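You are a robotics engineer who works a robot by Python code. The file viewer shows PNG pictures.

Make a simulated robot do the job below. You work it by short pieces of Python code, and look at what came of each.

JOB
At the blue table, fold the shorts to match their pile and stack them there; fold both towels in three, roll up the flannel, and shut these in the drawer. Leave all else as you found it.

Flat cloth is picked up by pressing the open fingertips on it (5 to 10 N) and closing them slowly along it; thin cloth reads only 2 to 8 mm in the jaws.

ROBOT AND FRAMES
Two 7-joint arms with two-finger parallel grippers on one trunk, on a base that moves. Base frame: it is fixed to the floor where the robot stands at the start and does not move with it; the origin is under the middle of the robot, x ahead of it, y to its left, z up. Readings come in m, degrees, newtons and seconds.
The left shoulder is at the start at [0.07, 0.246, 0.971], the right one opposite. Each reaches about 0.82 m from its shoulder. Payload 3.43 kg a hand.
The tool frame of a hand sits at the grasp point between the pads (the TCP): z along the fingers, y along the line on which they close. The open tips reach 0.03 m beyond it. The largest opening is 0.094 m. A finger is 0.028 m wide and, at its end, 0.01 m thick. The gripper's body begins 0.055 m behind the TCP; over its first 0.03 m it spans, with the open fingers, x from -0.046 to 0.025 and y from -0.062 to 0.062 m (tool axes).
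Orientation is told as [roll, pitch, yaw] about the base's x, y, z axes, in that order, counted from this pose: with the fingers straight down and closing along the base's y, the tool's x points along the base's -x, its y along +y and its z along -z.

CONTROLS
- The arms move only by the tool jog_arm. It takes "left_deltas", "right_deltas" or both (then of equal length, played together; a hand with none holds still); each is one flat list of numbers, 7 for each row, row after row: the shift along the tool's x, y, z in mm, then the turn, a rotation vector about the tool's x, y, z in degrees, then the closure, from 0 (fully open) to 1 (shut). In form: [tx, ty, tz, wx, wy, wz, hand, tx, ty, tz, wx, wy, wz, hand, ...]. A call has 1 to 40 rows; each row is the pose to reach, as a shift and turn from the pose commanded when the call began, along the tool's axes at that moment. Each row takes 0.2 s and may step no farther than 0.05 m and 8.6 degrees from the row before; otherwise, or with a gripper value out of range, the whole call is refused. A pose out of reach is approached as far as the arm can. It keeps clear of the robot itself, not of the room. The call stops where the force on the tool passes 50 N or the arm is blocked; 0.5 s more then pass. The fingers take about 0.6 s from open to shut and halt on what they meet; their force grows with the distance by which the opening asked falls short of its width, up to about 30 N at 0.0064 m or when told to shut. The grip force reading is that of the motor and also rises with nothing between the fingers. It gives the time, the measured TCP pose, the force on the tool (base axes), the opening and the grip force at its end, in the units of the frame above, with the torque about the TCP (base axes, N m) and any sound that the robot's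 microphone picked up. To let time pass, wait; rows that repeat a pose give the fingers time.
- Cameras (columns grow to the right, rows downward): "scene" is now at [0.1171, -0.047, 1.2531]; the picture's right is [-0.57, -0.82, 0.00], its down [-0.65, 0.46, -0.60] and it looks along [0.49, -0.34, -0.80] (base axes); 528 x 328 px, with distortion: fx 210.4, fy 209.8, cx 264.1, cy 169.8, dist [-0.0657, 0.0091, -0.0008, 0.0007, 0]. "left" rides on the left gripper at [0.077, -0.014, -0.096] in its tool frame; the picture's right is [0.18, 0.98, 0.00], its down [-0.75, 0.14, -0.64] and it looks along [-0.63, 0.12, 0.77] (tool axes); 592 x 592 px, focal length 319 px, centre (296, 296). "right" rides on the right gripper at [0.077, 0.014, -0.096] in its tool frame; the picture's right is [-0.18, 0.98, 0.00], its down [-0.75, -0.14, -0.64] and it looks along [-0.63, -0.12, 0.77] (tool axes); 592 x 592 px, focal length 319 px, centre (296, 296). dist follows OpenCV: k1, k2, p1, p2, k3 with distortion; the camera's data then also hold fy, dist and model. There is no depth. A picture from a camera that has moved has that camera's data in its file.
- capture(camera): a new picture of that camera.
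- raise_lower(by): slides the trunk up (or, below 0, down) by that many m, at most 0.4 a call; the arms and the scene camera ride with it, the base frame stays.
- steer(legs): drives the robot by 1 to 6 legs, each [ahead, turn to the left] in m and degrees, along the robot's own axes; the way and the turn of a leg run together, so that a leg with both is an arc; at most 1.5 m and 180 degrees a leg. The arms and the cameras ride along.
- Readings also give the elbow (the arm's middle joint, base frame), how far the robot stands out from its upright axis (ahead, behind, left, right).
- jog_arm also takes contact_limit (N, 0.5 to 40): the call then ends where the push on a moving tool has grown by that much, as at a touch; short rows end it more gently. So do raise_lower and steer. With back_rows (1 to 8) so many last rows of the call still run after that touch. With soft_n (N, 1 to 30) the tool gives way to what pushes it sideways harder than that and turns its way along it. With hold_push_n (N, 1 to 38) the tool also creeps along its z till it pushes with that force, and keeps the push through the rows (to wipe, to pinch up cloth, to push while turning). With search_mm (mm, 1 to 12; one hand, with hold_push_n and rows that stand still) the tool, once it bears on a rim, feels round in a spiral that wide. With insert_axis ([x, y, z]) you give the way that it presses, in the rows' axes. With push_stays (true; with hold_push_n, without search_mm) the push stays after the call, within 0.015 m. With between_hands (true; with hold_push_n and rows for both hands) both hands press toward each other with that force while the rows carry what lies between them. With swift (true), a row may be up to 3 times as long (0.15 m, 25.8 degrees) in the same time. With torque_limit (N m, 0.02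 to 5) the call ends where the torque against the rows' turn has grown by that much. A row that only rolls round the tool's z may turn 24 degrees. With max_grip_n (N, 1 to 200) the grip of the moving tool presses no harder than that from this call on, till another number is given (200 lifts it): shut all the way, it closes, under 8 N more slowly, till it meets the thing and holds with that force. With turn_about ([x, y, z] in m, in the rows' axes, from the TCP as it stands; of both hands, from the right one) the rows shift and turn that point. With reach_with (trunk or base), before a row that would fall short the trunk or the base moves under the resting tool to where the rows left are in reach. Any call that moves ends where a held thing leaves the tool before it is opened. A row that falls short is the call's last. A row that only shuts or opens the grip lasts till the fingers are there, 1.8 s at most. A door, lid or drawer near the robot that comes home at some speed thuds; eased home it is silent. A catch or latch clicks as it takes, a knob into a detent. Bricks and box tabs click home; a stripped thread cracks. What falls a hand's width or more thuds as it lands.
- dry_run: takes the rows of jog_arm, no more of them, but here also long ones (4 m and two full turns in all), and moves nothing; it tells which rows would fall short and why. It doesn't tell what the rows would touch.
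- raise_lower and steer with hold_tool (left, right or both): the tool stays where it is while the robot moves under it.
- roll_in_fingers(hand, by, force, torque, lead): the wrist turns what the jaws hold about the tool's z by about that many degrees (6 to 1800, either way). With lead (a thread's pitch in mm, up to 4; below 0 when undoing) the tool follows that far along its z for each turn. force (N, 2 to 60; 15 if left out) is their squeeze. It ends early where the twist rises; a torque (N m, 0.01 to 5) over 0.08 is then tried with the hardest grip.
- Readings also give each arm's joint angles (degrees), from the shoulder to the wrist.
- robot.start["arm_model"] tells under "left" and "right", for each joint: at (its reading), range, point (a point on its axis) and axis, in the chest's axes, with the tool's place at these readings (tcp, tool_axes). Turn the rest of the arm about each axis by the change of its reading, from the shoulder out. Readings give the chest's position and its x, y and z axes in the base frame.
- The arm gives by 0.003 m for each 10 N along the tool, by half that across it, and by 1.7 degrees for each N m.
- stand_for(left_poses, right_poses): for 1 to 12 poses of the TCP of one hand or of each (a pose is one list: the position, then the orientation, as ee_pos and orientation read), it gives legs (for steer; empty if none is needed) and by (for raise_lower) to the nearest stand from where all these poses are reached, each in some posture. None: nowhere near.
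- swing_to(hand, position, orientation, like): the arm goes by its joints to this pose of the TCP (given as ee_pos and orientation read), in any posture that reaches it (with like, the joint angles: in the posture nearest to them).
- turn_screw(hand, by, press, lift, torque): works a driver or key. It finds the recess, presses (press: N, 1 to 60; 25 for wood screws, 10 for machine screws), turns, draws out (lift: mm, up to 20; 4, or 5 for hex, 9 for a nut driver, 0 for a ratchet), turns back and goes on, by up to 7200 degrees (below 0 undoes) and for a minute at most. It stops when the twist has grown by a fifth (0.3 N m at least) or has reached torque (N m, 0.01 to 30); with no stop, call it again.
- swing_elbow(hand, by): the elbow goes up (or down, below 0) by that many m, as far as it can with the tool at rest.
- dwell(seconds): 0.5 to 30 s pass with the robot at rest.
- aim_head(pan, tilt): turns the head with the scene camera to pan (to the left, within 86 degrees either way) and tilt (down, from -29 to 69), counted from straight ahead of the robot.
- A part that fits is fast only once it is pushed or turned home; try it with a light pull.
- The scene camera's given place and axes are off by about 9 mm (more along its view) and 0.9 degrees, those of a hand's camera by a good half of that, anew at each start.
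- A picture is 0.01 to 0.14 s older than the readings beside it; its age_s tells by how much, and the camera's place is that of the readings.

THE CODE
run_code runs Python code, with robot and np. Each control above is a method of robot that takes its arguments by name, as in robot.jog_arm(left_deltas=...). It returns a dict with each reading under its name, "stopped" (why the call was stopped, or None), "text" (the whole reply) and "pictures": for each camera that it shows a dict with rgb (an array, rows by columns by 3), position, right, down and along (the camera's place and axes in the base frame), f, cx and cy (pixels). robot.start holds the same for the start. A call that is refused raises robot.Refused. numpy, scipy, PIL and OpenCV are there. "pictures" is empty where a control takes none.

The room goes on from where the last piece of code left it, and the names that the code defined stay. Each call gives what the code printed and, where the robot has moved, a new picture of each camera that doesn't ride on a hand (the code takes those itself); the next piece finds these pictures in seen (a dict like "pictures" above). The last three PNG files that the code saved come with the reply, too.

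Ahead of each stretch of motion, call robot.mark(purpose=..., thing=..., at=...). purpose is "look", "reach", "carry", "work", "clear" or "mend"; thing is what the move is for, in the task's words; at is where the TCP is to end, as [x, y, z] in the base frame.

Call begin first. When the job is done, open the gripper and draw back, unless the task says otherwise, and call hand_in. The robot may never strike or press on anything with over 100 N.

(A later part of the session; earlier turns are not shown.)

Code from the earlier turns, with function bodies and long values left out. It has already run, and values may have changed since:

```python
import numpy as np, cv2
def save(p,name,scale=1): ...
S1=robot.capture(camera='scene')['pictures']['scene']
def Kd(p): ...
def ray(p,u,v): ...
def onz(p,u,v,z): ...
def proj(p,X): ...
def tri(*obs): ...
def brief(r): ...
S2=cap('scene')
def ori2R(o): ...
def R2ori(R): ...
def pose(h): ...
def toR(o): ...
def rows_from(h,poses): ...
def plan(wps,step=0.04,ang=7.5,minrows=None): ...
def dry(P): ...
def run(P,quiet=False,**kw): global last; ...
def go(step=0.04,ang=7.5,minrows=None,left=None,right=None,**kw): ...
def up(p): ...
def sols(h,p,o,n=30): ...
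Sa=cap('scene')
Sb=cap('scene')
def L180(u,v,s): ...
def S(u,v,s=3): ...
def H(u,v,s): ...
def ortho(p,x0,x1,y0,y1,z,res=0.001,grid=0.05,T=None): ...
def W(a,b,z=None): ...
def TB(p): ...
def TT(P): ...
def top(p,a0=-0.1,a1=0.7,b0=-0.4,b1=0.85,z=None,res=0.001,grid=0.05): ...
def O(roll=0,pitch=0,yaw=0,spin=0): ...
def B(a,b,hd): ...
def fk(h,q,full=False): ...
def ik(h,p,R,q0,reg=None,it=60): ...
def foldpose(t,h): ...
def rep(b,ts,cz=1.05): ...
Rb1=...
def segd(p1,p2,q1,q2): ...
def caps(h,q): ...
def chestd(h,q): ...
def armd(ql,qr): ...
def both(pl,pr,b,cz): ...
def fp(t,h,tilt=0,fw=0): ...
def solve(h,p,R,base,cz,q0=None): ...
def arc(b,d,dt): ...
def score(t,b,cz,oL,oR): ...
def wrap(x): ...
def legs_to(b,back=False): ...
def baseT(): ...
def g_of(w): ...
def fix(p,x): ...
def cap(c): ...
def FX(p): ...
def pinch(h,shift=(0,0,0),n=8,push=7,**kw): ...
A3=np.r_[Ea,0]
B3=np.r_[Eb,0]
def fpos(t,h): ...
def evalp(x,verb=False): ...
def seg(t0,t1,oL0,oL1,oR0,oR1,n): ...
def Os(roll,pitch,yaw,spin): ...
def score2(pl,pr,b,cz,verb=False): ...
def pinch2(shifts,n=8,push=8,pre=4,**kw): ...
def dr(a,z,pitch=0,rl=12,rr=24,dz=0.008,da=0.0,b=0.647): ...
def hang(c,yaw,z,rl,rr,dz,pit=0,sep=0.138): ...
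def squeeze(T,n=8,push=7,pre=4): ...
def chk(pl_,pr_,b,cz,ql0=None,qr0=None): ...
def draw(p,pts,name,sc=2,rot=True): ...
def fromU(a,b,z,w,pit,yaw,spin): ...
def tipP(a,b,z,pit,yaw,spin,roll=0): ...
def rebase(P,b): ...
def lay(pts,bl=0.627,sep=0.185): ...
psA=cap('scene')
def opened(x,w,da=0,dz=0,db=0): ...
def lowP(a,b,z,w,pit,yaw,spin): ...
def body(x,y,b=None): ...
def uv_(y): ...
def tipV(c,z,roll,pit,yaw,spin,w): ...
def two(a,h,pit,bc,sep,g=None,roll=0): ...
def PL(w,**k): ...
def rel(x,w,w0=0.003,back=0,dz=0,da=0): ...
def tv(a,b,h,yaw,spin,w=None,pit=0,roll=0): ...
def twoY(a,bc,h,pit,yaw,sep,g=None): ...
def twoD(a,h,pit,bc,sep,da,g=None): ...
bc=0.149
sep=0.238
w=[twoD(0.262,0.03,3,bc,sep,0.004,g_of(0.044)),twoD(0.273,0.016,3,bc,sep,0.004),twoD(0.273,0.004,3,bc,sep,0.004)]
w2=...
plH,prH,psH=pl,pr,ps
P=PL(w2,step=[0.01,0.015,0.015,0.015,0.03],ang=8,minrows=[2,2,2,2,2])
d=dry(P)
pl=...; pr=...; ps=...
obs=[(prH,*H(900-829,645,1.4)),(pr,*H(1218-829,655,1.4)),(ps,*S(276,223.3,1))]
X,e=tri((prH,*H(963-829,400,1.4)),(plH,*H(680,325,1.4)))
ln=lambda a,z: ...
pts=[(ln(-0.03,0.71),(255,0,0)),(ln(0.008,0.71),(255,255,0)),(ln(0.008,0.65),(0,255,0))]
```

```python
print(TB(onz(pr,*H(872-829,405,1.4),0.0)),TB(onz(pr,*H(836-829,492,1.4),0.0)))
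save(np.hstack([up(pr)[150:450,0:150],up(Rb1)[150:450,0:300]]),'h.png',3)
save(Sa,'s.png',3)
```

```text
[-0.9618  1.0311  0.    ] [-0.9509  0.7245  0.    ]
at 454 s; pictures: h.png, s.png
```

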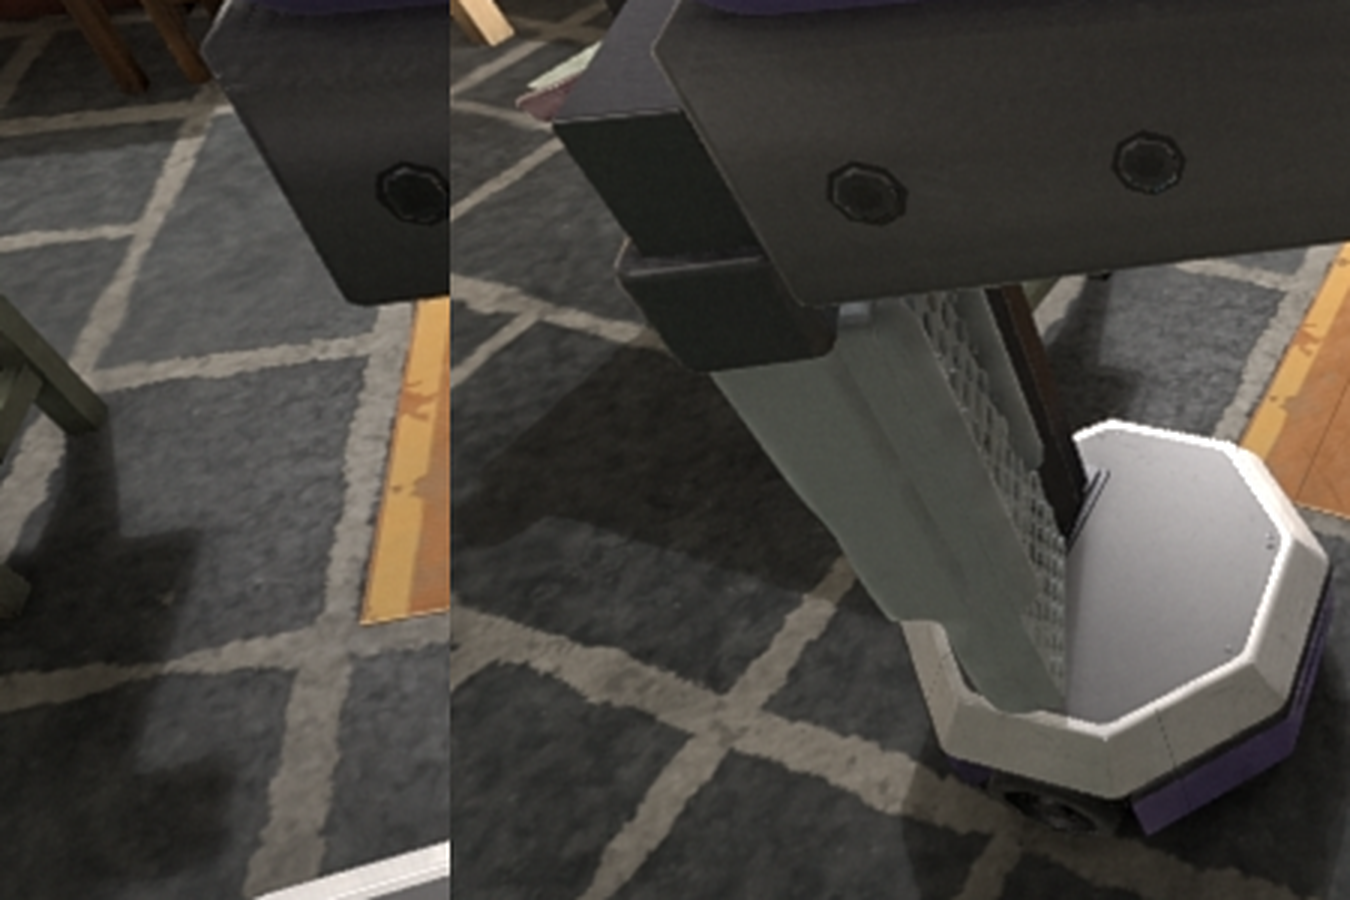

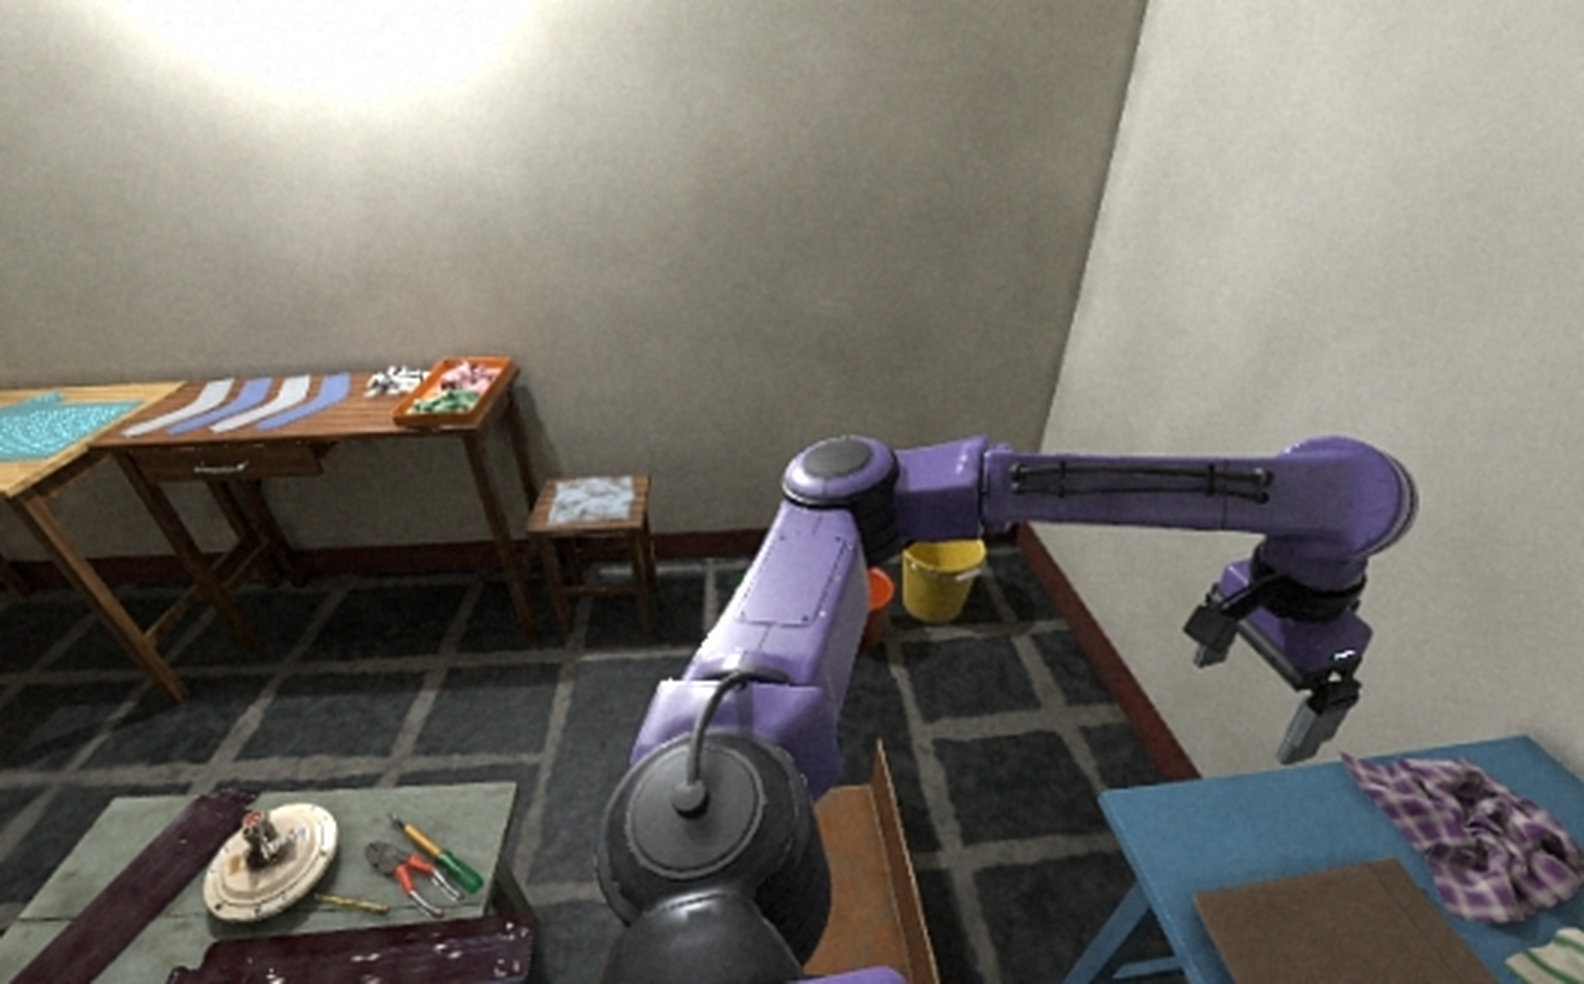

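```python
robot.mark(purpose='reach',thing='drawer handle',at=[float(x) for x in W(-0.036,0.064,0.718)])
last=robot.steer(legs=[[-0.305,-6.1]]); print(baseT(),TB(pose('left')[0]),TB(pose('right')[0]))
pit=-68
Rh=O(0,pit,0,-90)
hp=W(-0.029,0.064,0.715)
P=plan({'left':[(W(-0.19,0.14,0.83),O(0,-35,0,-90),g_of(0.04)),(hp-Rh[:,2]*0.075,Rh,g_of(0.04))],
        'right':[(W(-0.22,-0.10,0.90),O(0,-20,0,90),g_of(0.04)),(W(-0.16,-0.20,0.89),O(0,-40,0,90),g_of(0.05))]},step=0.04,ang=8)
d=dry(P); print(d['text'][:400])
Pp=plan({'left':[(W(-0.19,0.14,0.83),O(0,-35,0,-90),g_of(0.04)),(hp-Rh[:,2]*0.075,Rh,g_of(0.04)),(hp-Rh[:,2]*0.008,Rh,None),(hp-Rh[:,2]*0.008-A3*0.31,Rh,None)]},step=0.04,ang=8)
print(len(Pp['left']),dry(Pp)['text'][:400])
if 'short' not in d['text']:
    run(P)
    pl=cap('left'); ps=cap('scene')
    ln=lambda a,z:[W(a,b,z) for b in np.arange(0.0,0.125,0.01)]
    save(draw(pl,[(ln(-0.029,0.715),(255,0,0)),(ln(0.008,0.715),(255,255,0))],'',2),'h.png')
```

```text
[-0.6578 -0.0017 -0.2   ] [-0.2785  0.2118  0.9007] [-0.3041 -0.0225  0.9016]
DRY 10 rows: every row is in reach
every row is in reach
DRY 20 rows: every row is in reach
20 every row is in reach
stopped None; time_s 459.7; 
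left [0.3975, -0.2687, 0.7427] [68.0, 0.2, -94.5] F [0.1, 7.3, 0.1] open 0.0405 grip 0.1 q [70.3, 16.4, 53.5, 86.0, -163.6, -84.9, 62.2]
right [0.3157, -0.5271, 0.89] [-39.8, 0.1, 85.4] F [-0.4, -1.4, 0.4] open 0.0507 grip 0.1 q [128.5, 34.4, 25.1, 127.2, -130.1, -51.9, 41.3]
base [-0.166, -0.2912, -4.6] chest [-0.1664, -0.2895, 1.1543] out [0.6, 0.27, 0.38, 0.47] head [0.0, 60.0]
EXTRA ["left joints allow a turn about the tool's z of: [270.0, -110.0]", "right joints allow a turn about the tool's z of: [150.0, -270.0]"]
at 460 s; pictures: scene, h.png
```

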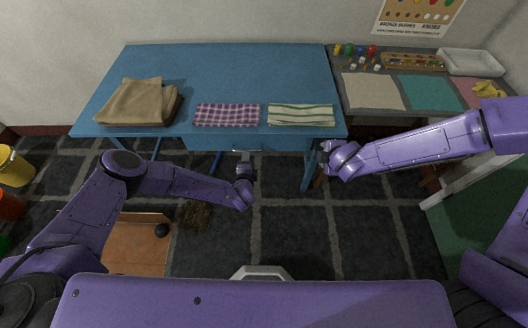

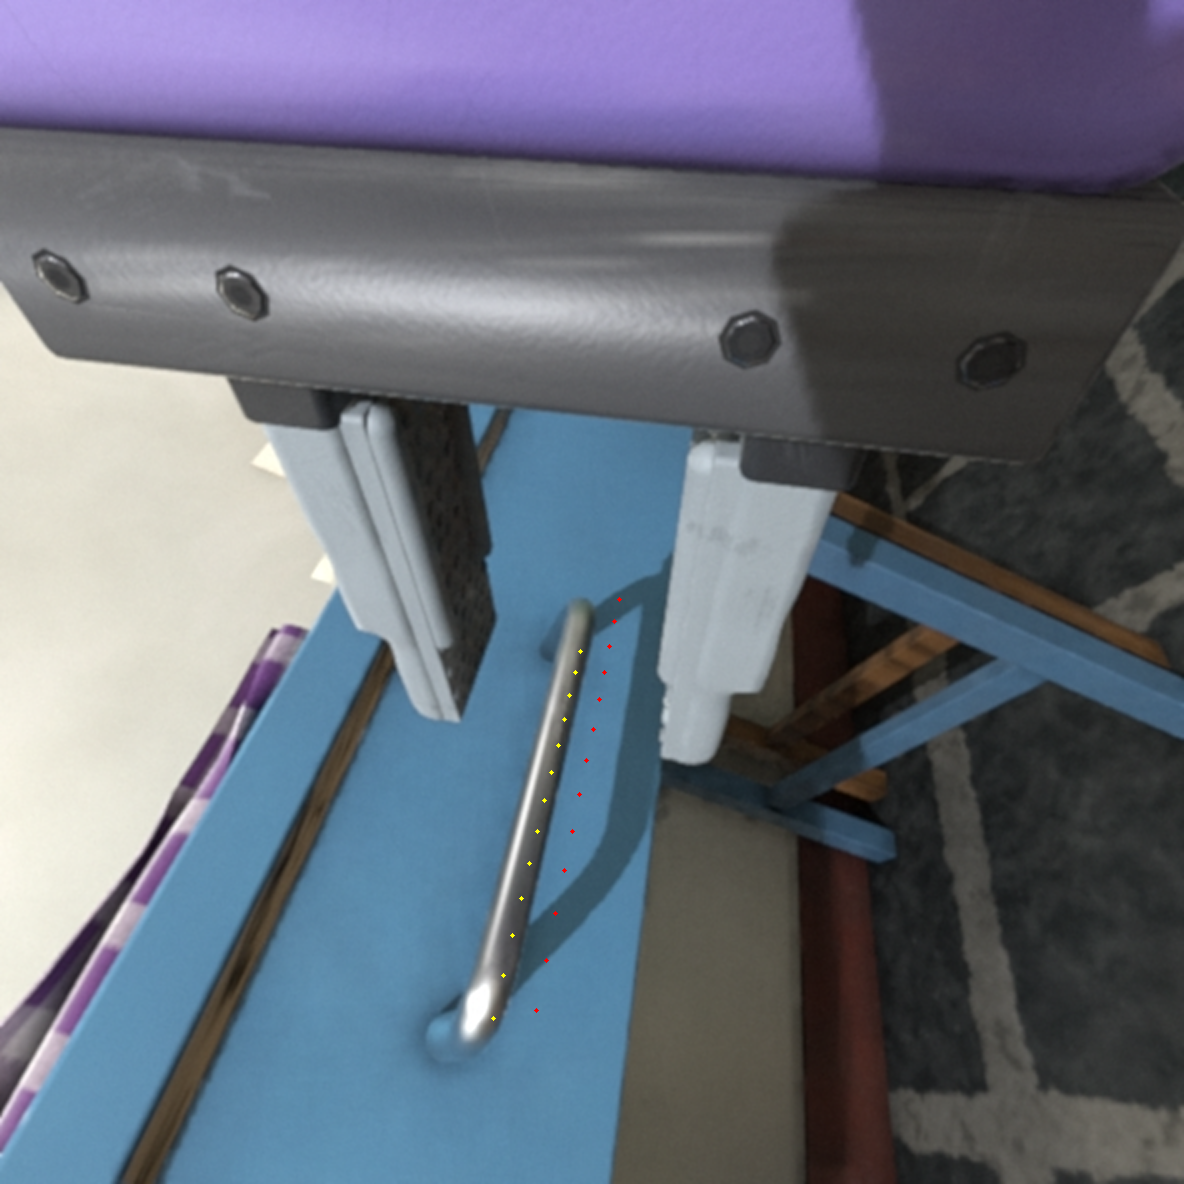

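```python
from scipy.optimize import least_squares
def lineres(x,obs):
    out=[]
    for p,u,v in obs:
        o,w=ray(p,u,v); n=np.cross(w,B3); n/=np.linalg.norm(n); out.append(n@(W(x[0],0,x[1])-o))
    return out
obs=[(pl,*H(572,640,2)),(pl,*H(492,980,2)),(prH,*H(955-829,415,1.4)),(prH,*H(897-829,615,1.4)),(pr,*H(1196-829,540,1.4)),(pr,*H(1211-829,630,1.4))]
s=least_squares(lineres,[-0.03,0.72],args=(obs,)); print(s.x,s.fun.round(4))
zb=s.x[1]
for uv in [(445,1036),(552,645)]:
    o,w=ray(pl,*H(*uv,2)); print(TB(o+w*(zb-o[2])/w[2]))
for uv in [(583,607),(478,1025)]:
    o,w=ray(pl,*H(*uv,2)); t=(s.x[0]-TB(o)[0])/(w@A3); print(TB(o+w*t))
for uv in [(612,1180),(655,830),(140,1180),(385,660)]:
    o,w=ray(pl,*H(*uv,2)); t=(0.008-TB(o)[0])/(w@A3); print(TB(o+w*t))
```

```text
[-0.0286  0.7267] [-0.0006  0.0005  0.0013  0.0005  0.0001 -0.0019]
[0.0046 0.1264 0.7267]
[0.0048 0.0045 0.7267]
[-0.0286  0.009   0.7264]
[-0.0286  0.1252  0.7267]
[0.008  0.1458 0.6756]
[0.008  0.0574 0.6752]
[0.008  0.1618 0.7791]
[0.008  0.0323 0.7794]
at 460 s; pictures: none, as the robot has not moved
```

```python
hp=W(-0.0286,0.066,0.7267); g0=hp-Rh[:,2]*0.011
P=plan({'left':[(hp-Rh[:,2]*0.04,Rh,g_of(0.034)),(g0,Rh,g_of(0.03)),(g0,Rh,1.0),(g0,Rh,1.0)]},step=0.018,minrows=[2,2,2,1])
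d=dry(P); print(d['text'][:300])
if 'short' not in d['text']:
    r=run(P)
    if 0.005<r['left_opening']<0.014:
        robot.mark(purpose='work',thing='drawer (pull open)',at=[float(x) for x in g0-A3*0.22])
        p0,R0_=pose('left')
        P=plan({'left':[(p0-A3*0.02,R0_,1.0),(p0-A3*0.22,R0_,1.0)]},step=[0.007,0.022])
        r=run(P,soft_n=6)
    ps=cap('scene'); save(ps,'s.png',3); pl=cap('left'); save(up(pl),'h.png',1.4)
```

```text
DRY 7 rows: every row is in reach
every row is in reach
stopped None; time_s 462.0; 
left [0.4553, -0.2718, 0.729] [67.5, -0.4, -94.5] F [-2.9, 6.5, -0.1] open 0.0099 grip 30.3 q [77.5, 3.9, 38.4, 71.0, -156.7, -71.4, 70.0]
right [0.3161, -0.5274, 0.8898] [-39.8, 0.0, 85.4] F [0.1, -1.2, 1.0] open 0.0507 grip 0.0 q [128.7, 34.4, 25.1, 127.3, -130.0, -51.9, 41.3]
base [-0.1661, -0.2912, -4.6] chest [-0.1659, -0.29, 1.1539] out [0.65, 0.27, 0.32, 0.47] head [0.0, 60.0]
EXTRA ['left_mean force: [-1.81, 7.0, -0.6]', 'right_mean force: [0.02, -1.02, 0.9]', "left joints allow a turn about the tool's z of: [260.0, -110.0]"]
stopped None; time_s 465.2; 
left [0.2445, -0.2573, 0.7285] [68.2, -0.4, -94.2] F [12.5, 1.6, -0.4] open 0.0099 grip 30.0 q [68.0, 13.0, 41.8, 104.8, -149.7, -118.7, 87.1]
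right [0.3172, -0.5281, 0.8888] [-39.7, 0.0, 85.4] F [0.3, -1.3, 0.1] open 0.0507 grip 0.1 q [128.6, 34.4, 25.1, 127.3, -130.1, -51.9, 41.3]
base [-0.166, -0.2912, -4.6] chest [-0.1644, -0.2908, 1.1541] out [0.55, 0.27, 0.36, 0.48] head [0.0, 60.0]
EXTRA ["left joints allow a turn about the tool's z of: [290.0, -100.0]"]
at 465 s; pictures: scene, s.png, h.png
```

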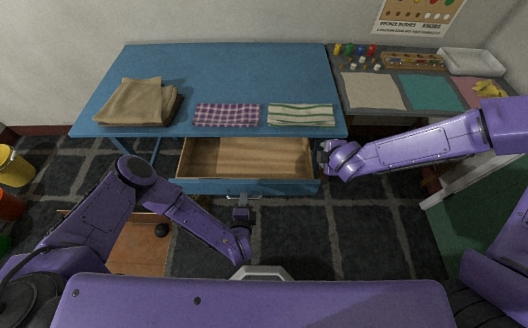

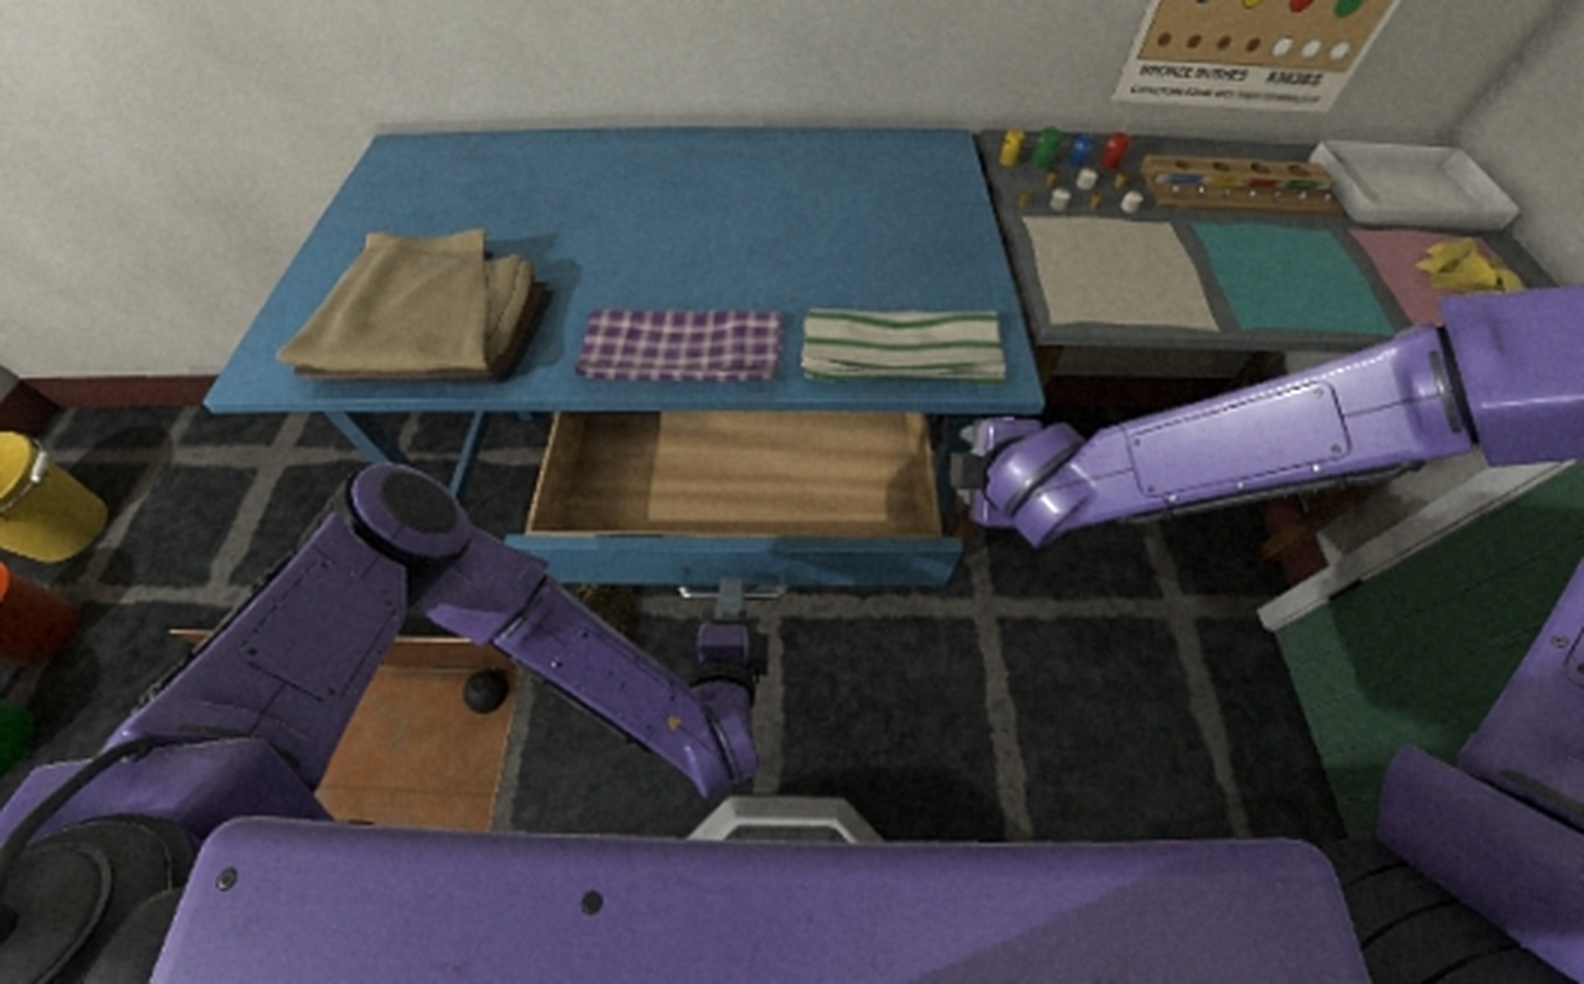

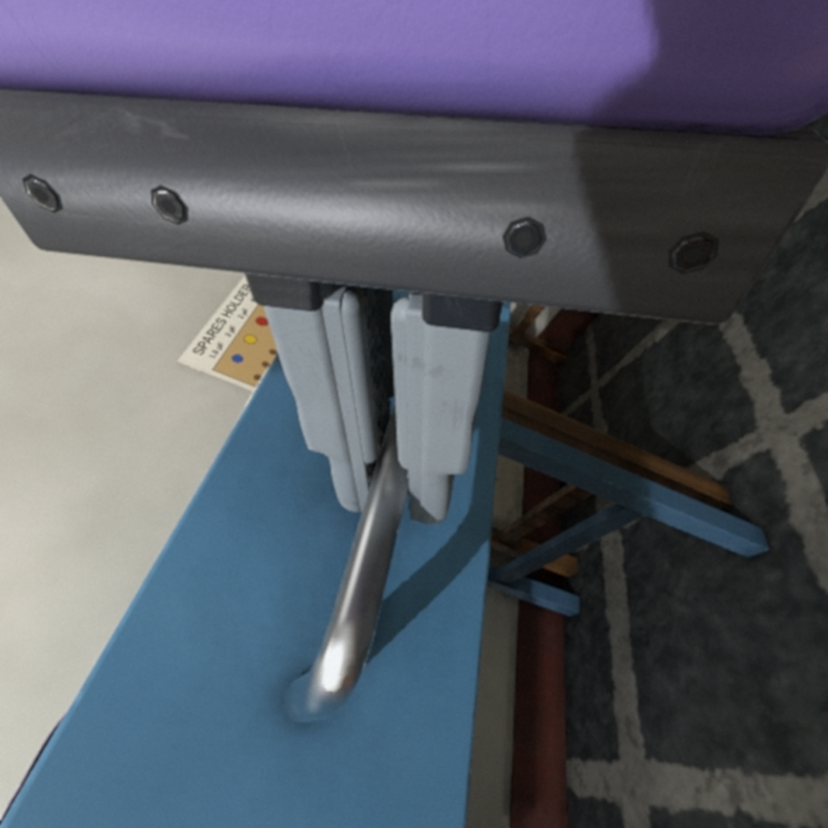

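```python
p0,R0_=pose('left')
robot.mark(purpose='work',thing='drawer (pull open)',at=[float(x) for x in p0-A3*0.10])
P=plan({'left':[(p0-A3*0.10,R0_,1.0)]},step=0.012)
d=dry(P); print(d['text'][:300])
if 'short' not in d['text']:
    r=run(P,contact_limit=14)
    print(TB(r['left_ee_pos']))
    ps=cap('scene'); save(ps,'s.png',3); pl=cap('left'); save(up(pl),'h.png',1.4)
```

```text
DRY 9 rows: every row is in reach
every row is in reach
stopped None; time_s 469.6; 
left [0.1449, -0.2505, 0.7284] [68.1, -0.4, -94.3] F [12.7, -1.4, -1.3] open 0.0099 grip 30.2 q [56.8, 13.2, 41.4, 111.2, -142.6, -142.6, 99.7]
right [0.3171, -0.5281, 0.8883] [-39.7, 0.0, 85.4] F [-0.1, -1.5, 0.7] open 0.0507 grip 0.1 q [128.4, 34.4, 25.2, 127.2, -130.2, -52.0, 41.5]
base [-0.166, -0.2912, -4.6] chest [-0.1643, -0.2911, 1.1545] out [0.55, 0.27, 0.36, 0.48] head [0.0, 60.0]
EXTRA ["left joints allow a turn about the tool's z of: [170.0, -90.0]"]
[-0.3509  0.0628  0.7284]
at 470 s; pictures: scene, s.png, h.png
```

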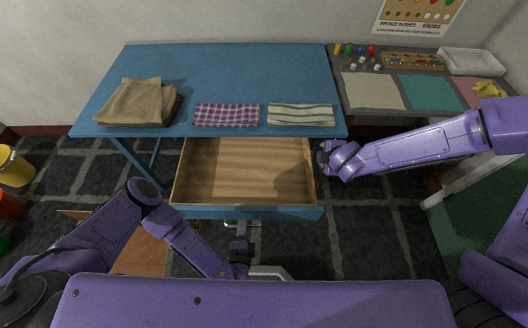

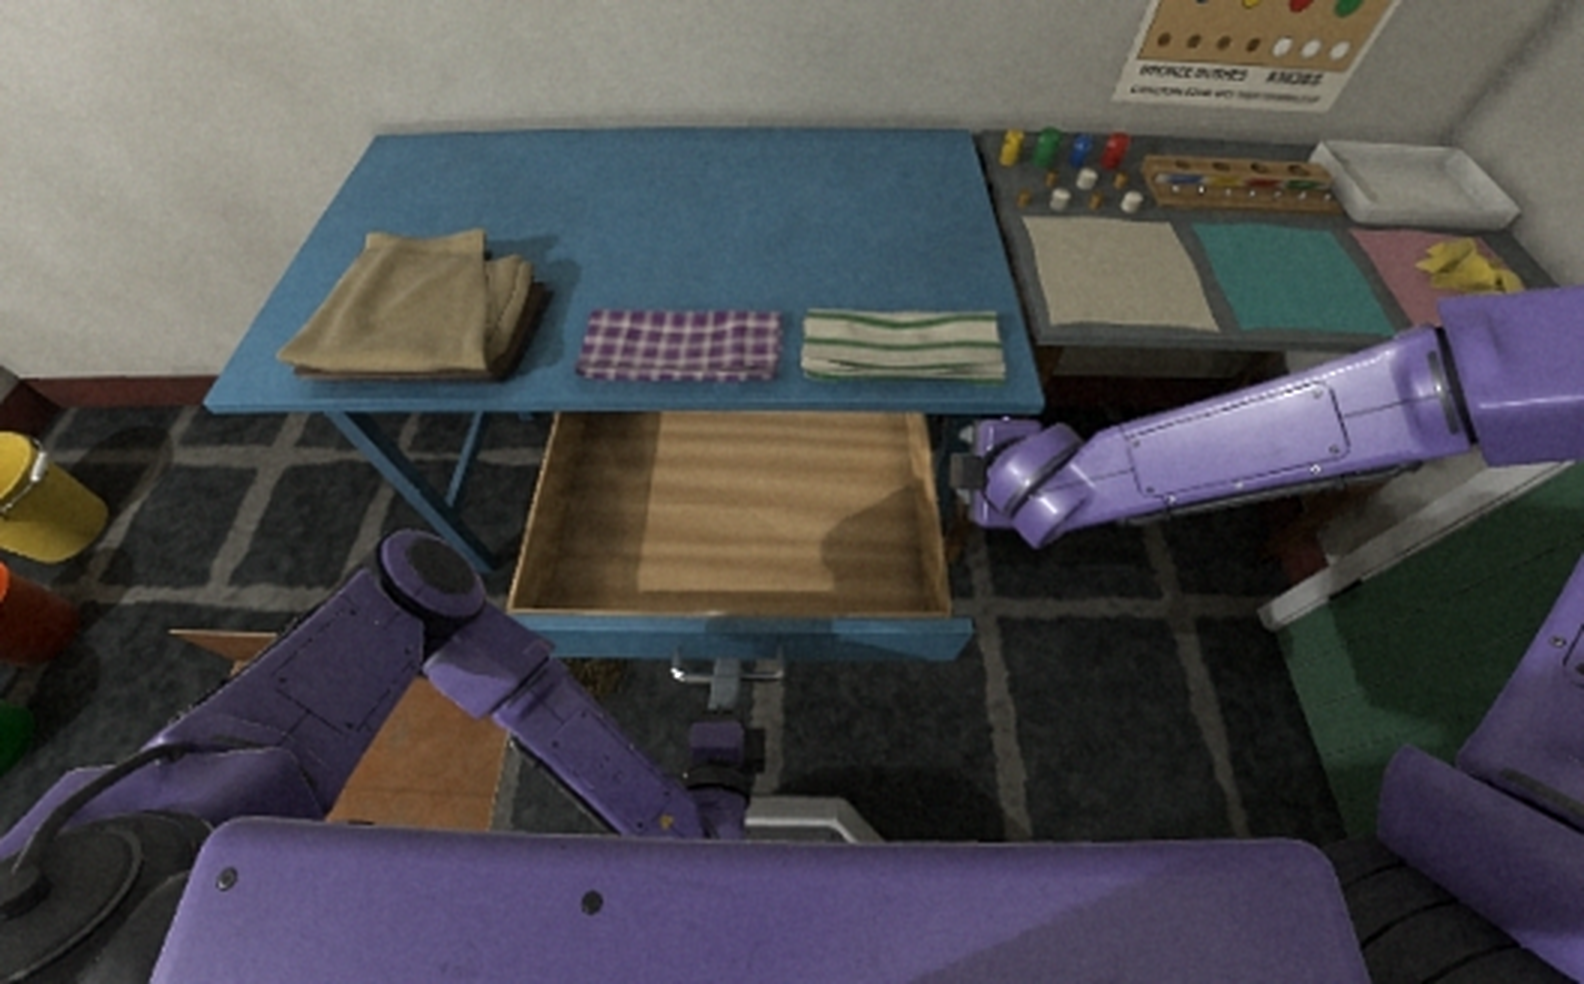

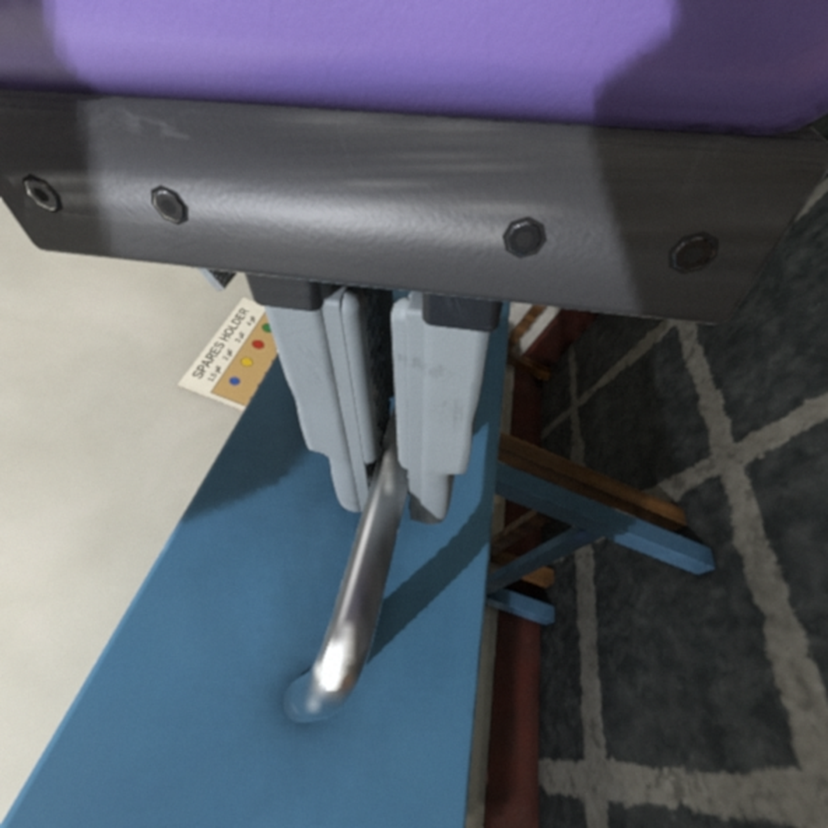

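```python
pr=cap('right'); save(up(pr),'h.png',2)
save(top(ps,-0.4,0.3,-0.3,0.4,z=0.685,res=0.001),'t.png',1.3)
save(top(psA,0.0,0.75,-1.35,-0.3,z=0.775,res=0.001),'g.png',1.4)
```

```text
at 470 s; pictures: h.png, t.png, g.png
```

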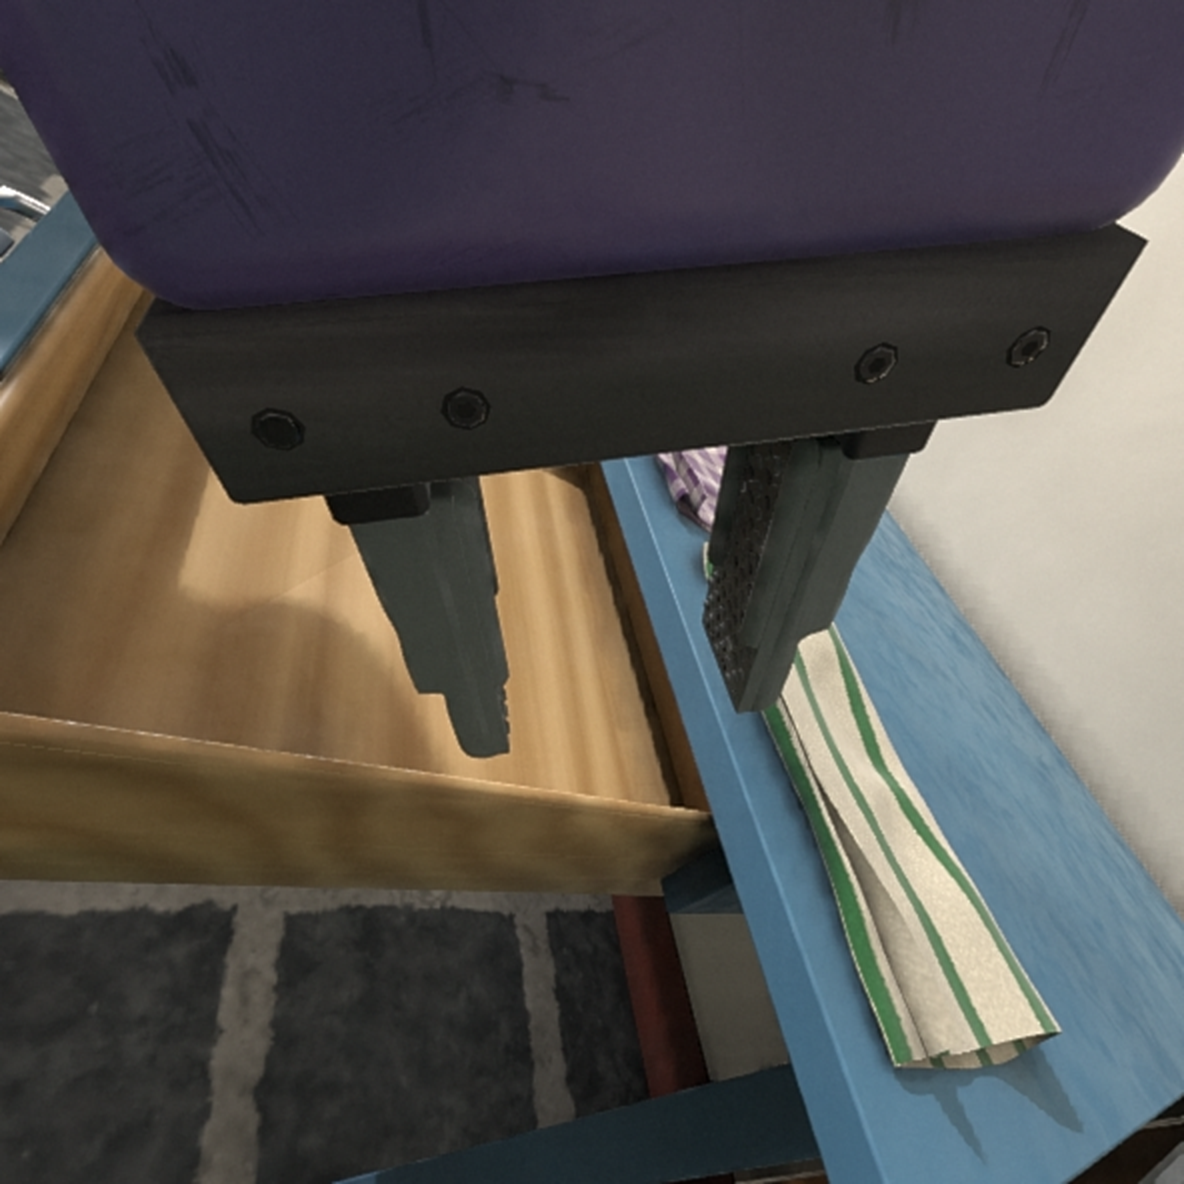

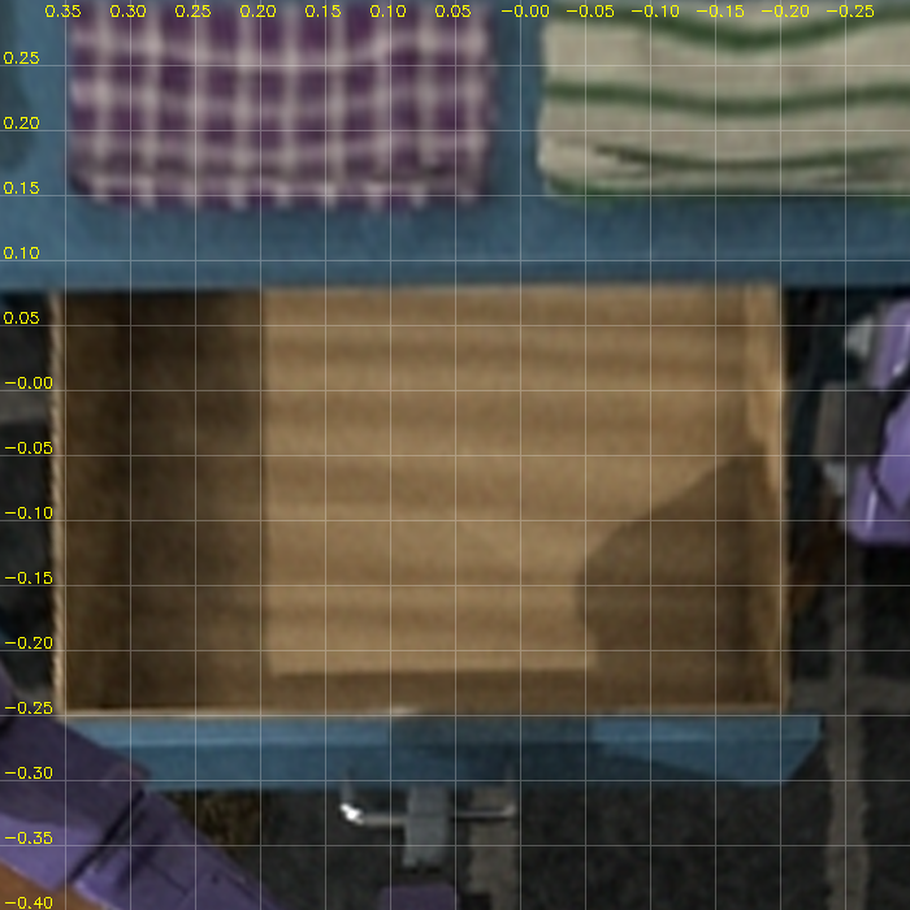

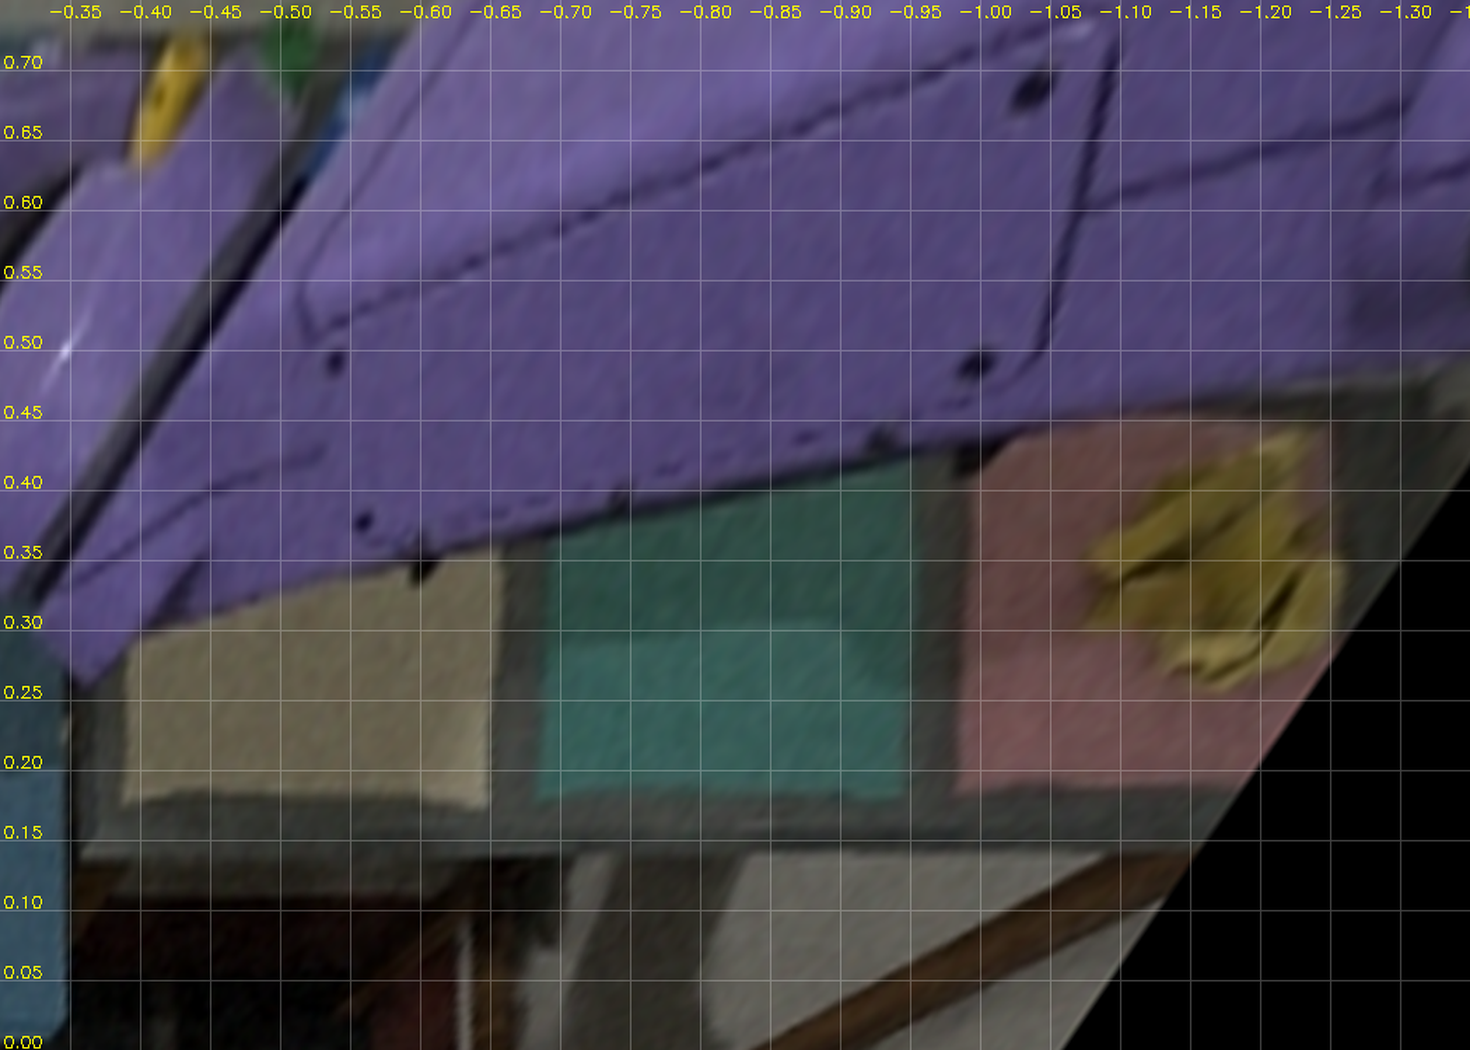

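```python
save(S1,'a.png',3); save(S2,'b.png',3); save(Sb,'c.png',3)
print(robot.start.keys())
print(robot.start['text'][:1500])
```

```text
dict_keys(['stopped', 'text', 'time_s', 'left_ee_pos', 'left_orientation', 'left_contact_force', 'left_ft_torque', 'left_opening', 'left_grasp_force', 'left_joint angles', 'left_elbow', 'right_ee_pos', 'right_orientation', 'right_contact_force', 'right_ft_torque', 'right_opening', 'right_grasp_force', 'right_joint angles', 'right_elbow', 'trunk travel left (down, up)', 'robot x, y, heading', 'stands out', 'chest position', 'chest axes', 'head pan, tilt', 'pictures', 'arm_model'])
time_s: 0.0
left_ee_pos: [0.4241, 0.0175, 0.8437]
left_orientation: [0.1, -0.1, 0.1]
left_contact_force: [0.0, 0.0, 0.0]
left_ft_torque: [0.0, 0.0, 0.0]
left_opening: 0.0938
left_grasp_force: 0.0
left_joint angles: [123.2, 20.7, 67.0, 105.6, 92.4, 87.7, -131.1]
left_elbow: [0.311, 0.3229, 1.115]
right_ee_pos: [0.3865, -0.4645, 0.9052]
right_orientation: [0.0, -0.1, 0.0]
right_contact_force: [0.0, 0.0, 0.0]
right_ft_torque: [0.0, 0.0, 0.0]
right_opening: 0.0938
right_grasp_force: 0.1
right_joint angles: [154.1, -12.5, -49.3, 111.0, 51.9, -75.0, -38.1]
right_elbow: [0.213, -0.205, 1.221]
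trunk travel left (down, up): [-0.551, 0.289]
robot x, y, heading: [-0.0028, 0.0006, -0.0]
stands out: [0.48, 0.27, 0.39, 0.53]
chest position: [0.0001, -0.0001, 0.9706]
chest axes: [[1.0, 0.0, -0.0001], [0.0, 1.0, 0.0001], [0.0001, -0.0001, 1.0]]
head pan, tilt: [-35.0, 53.0]
at 470 s; pictures: a.png, b.png, c.png
```

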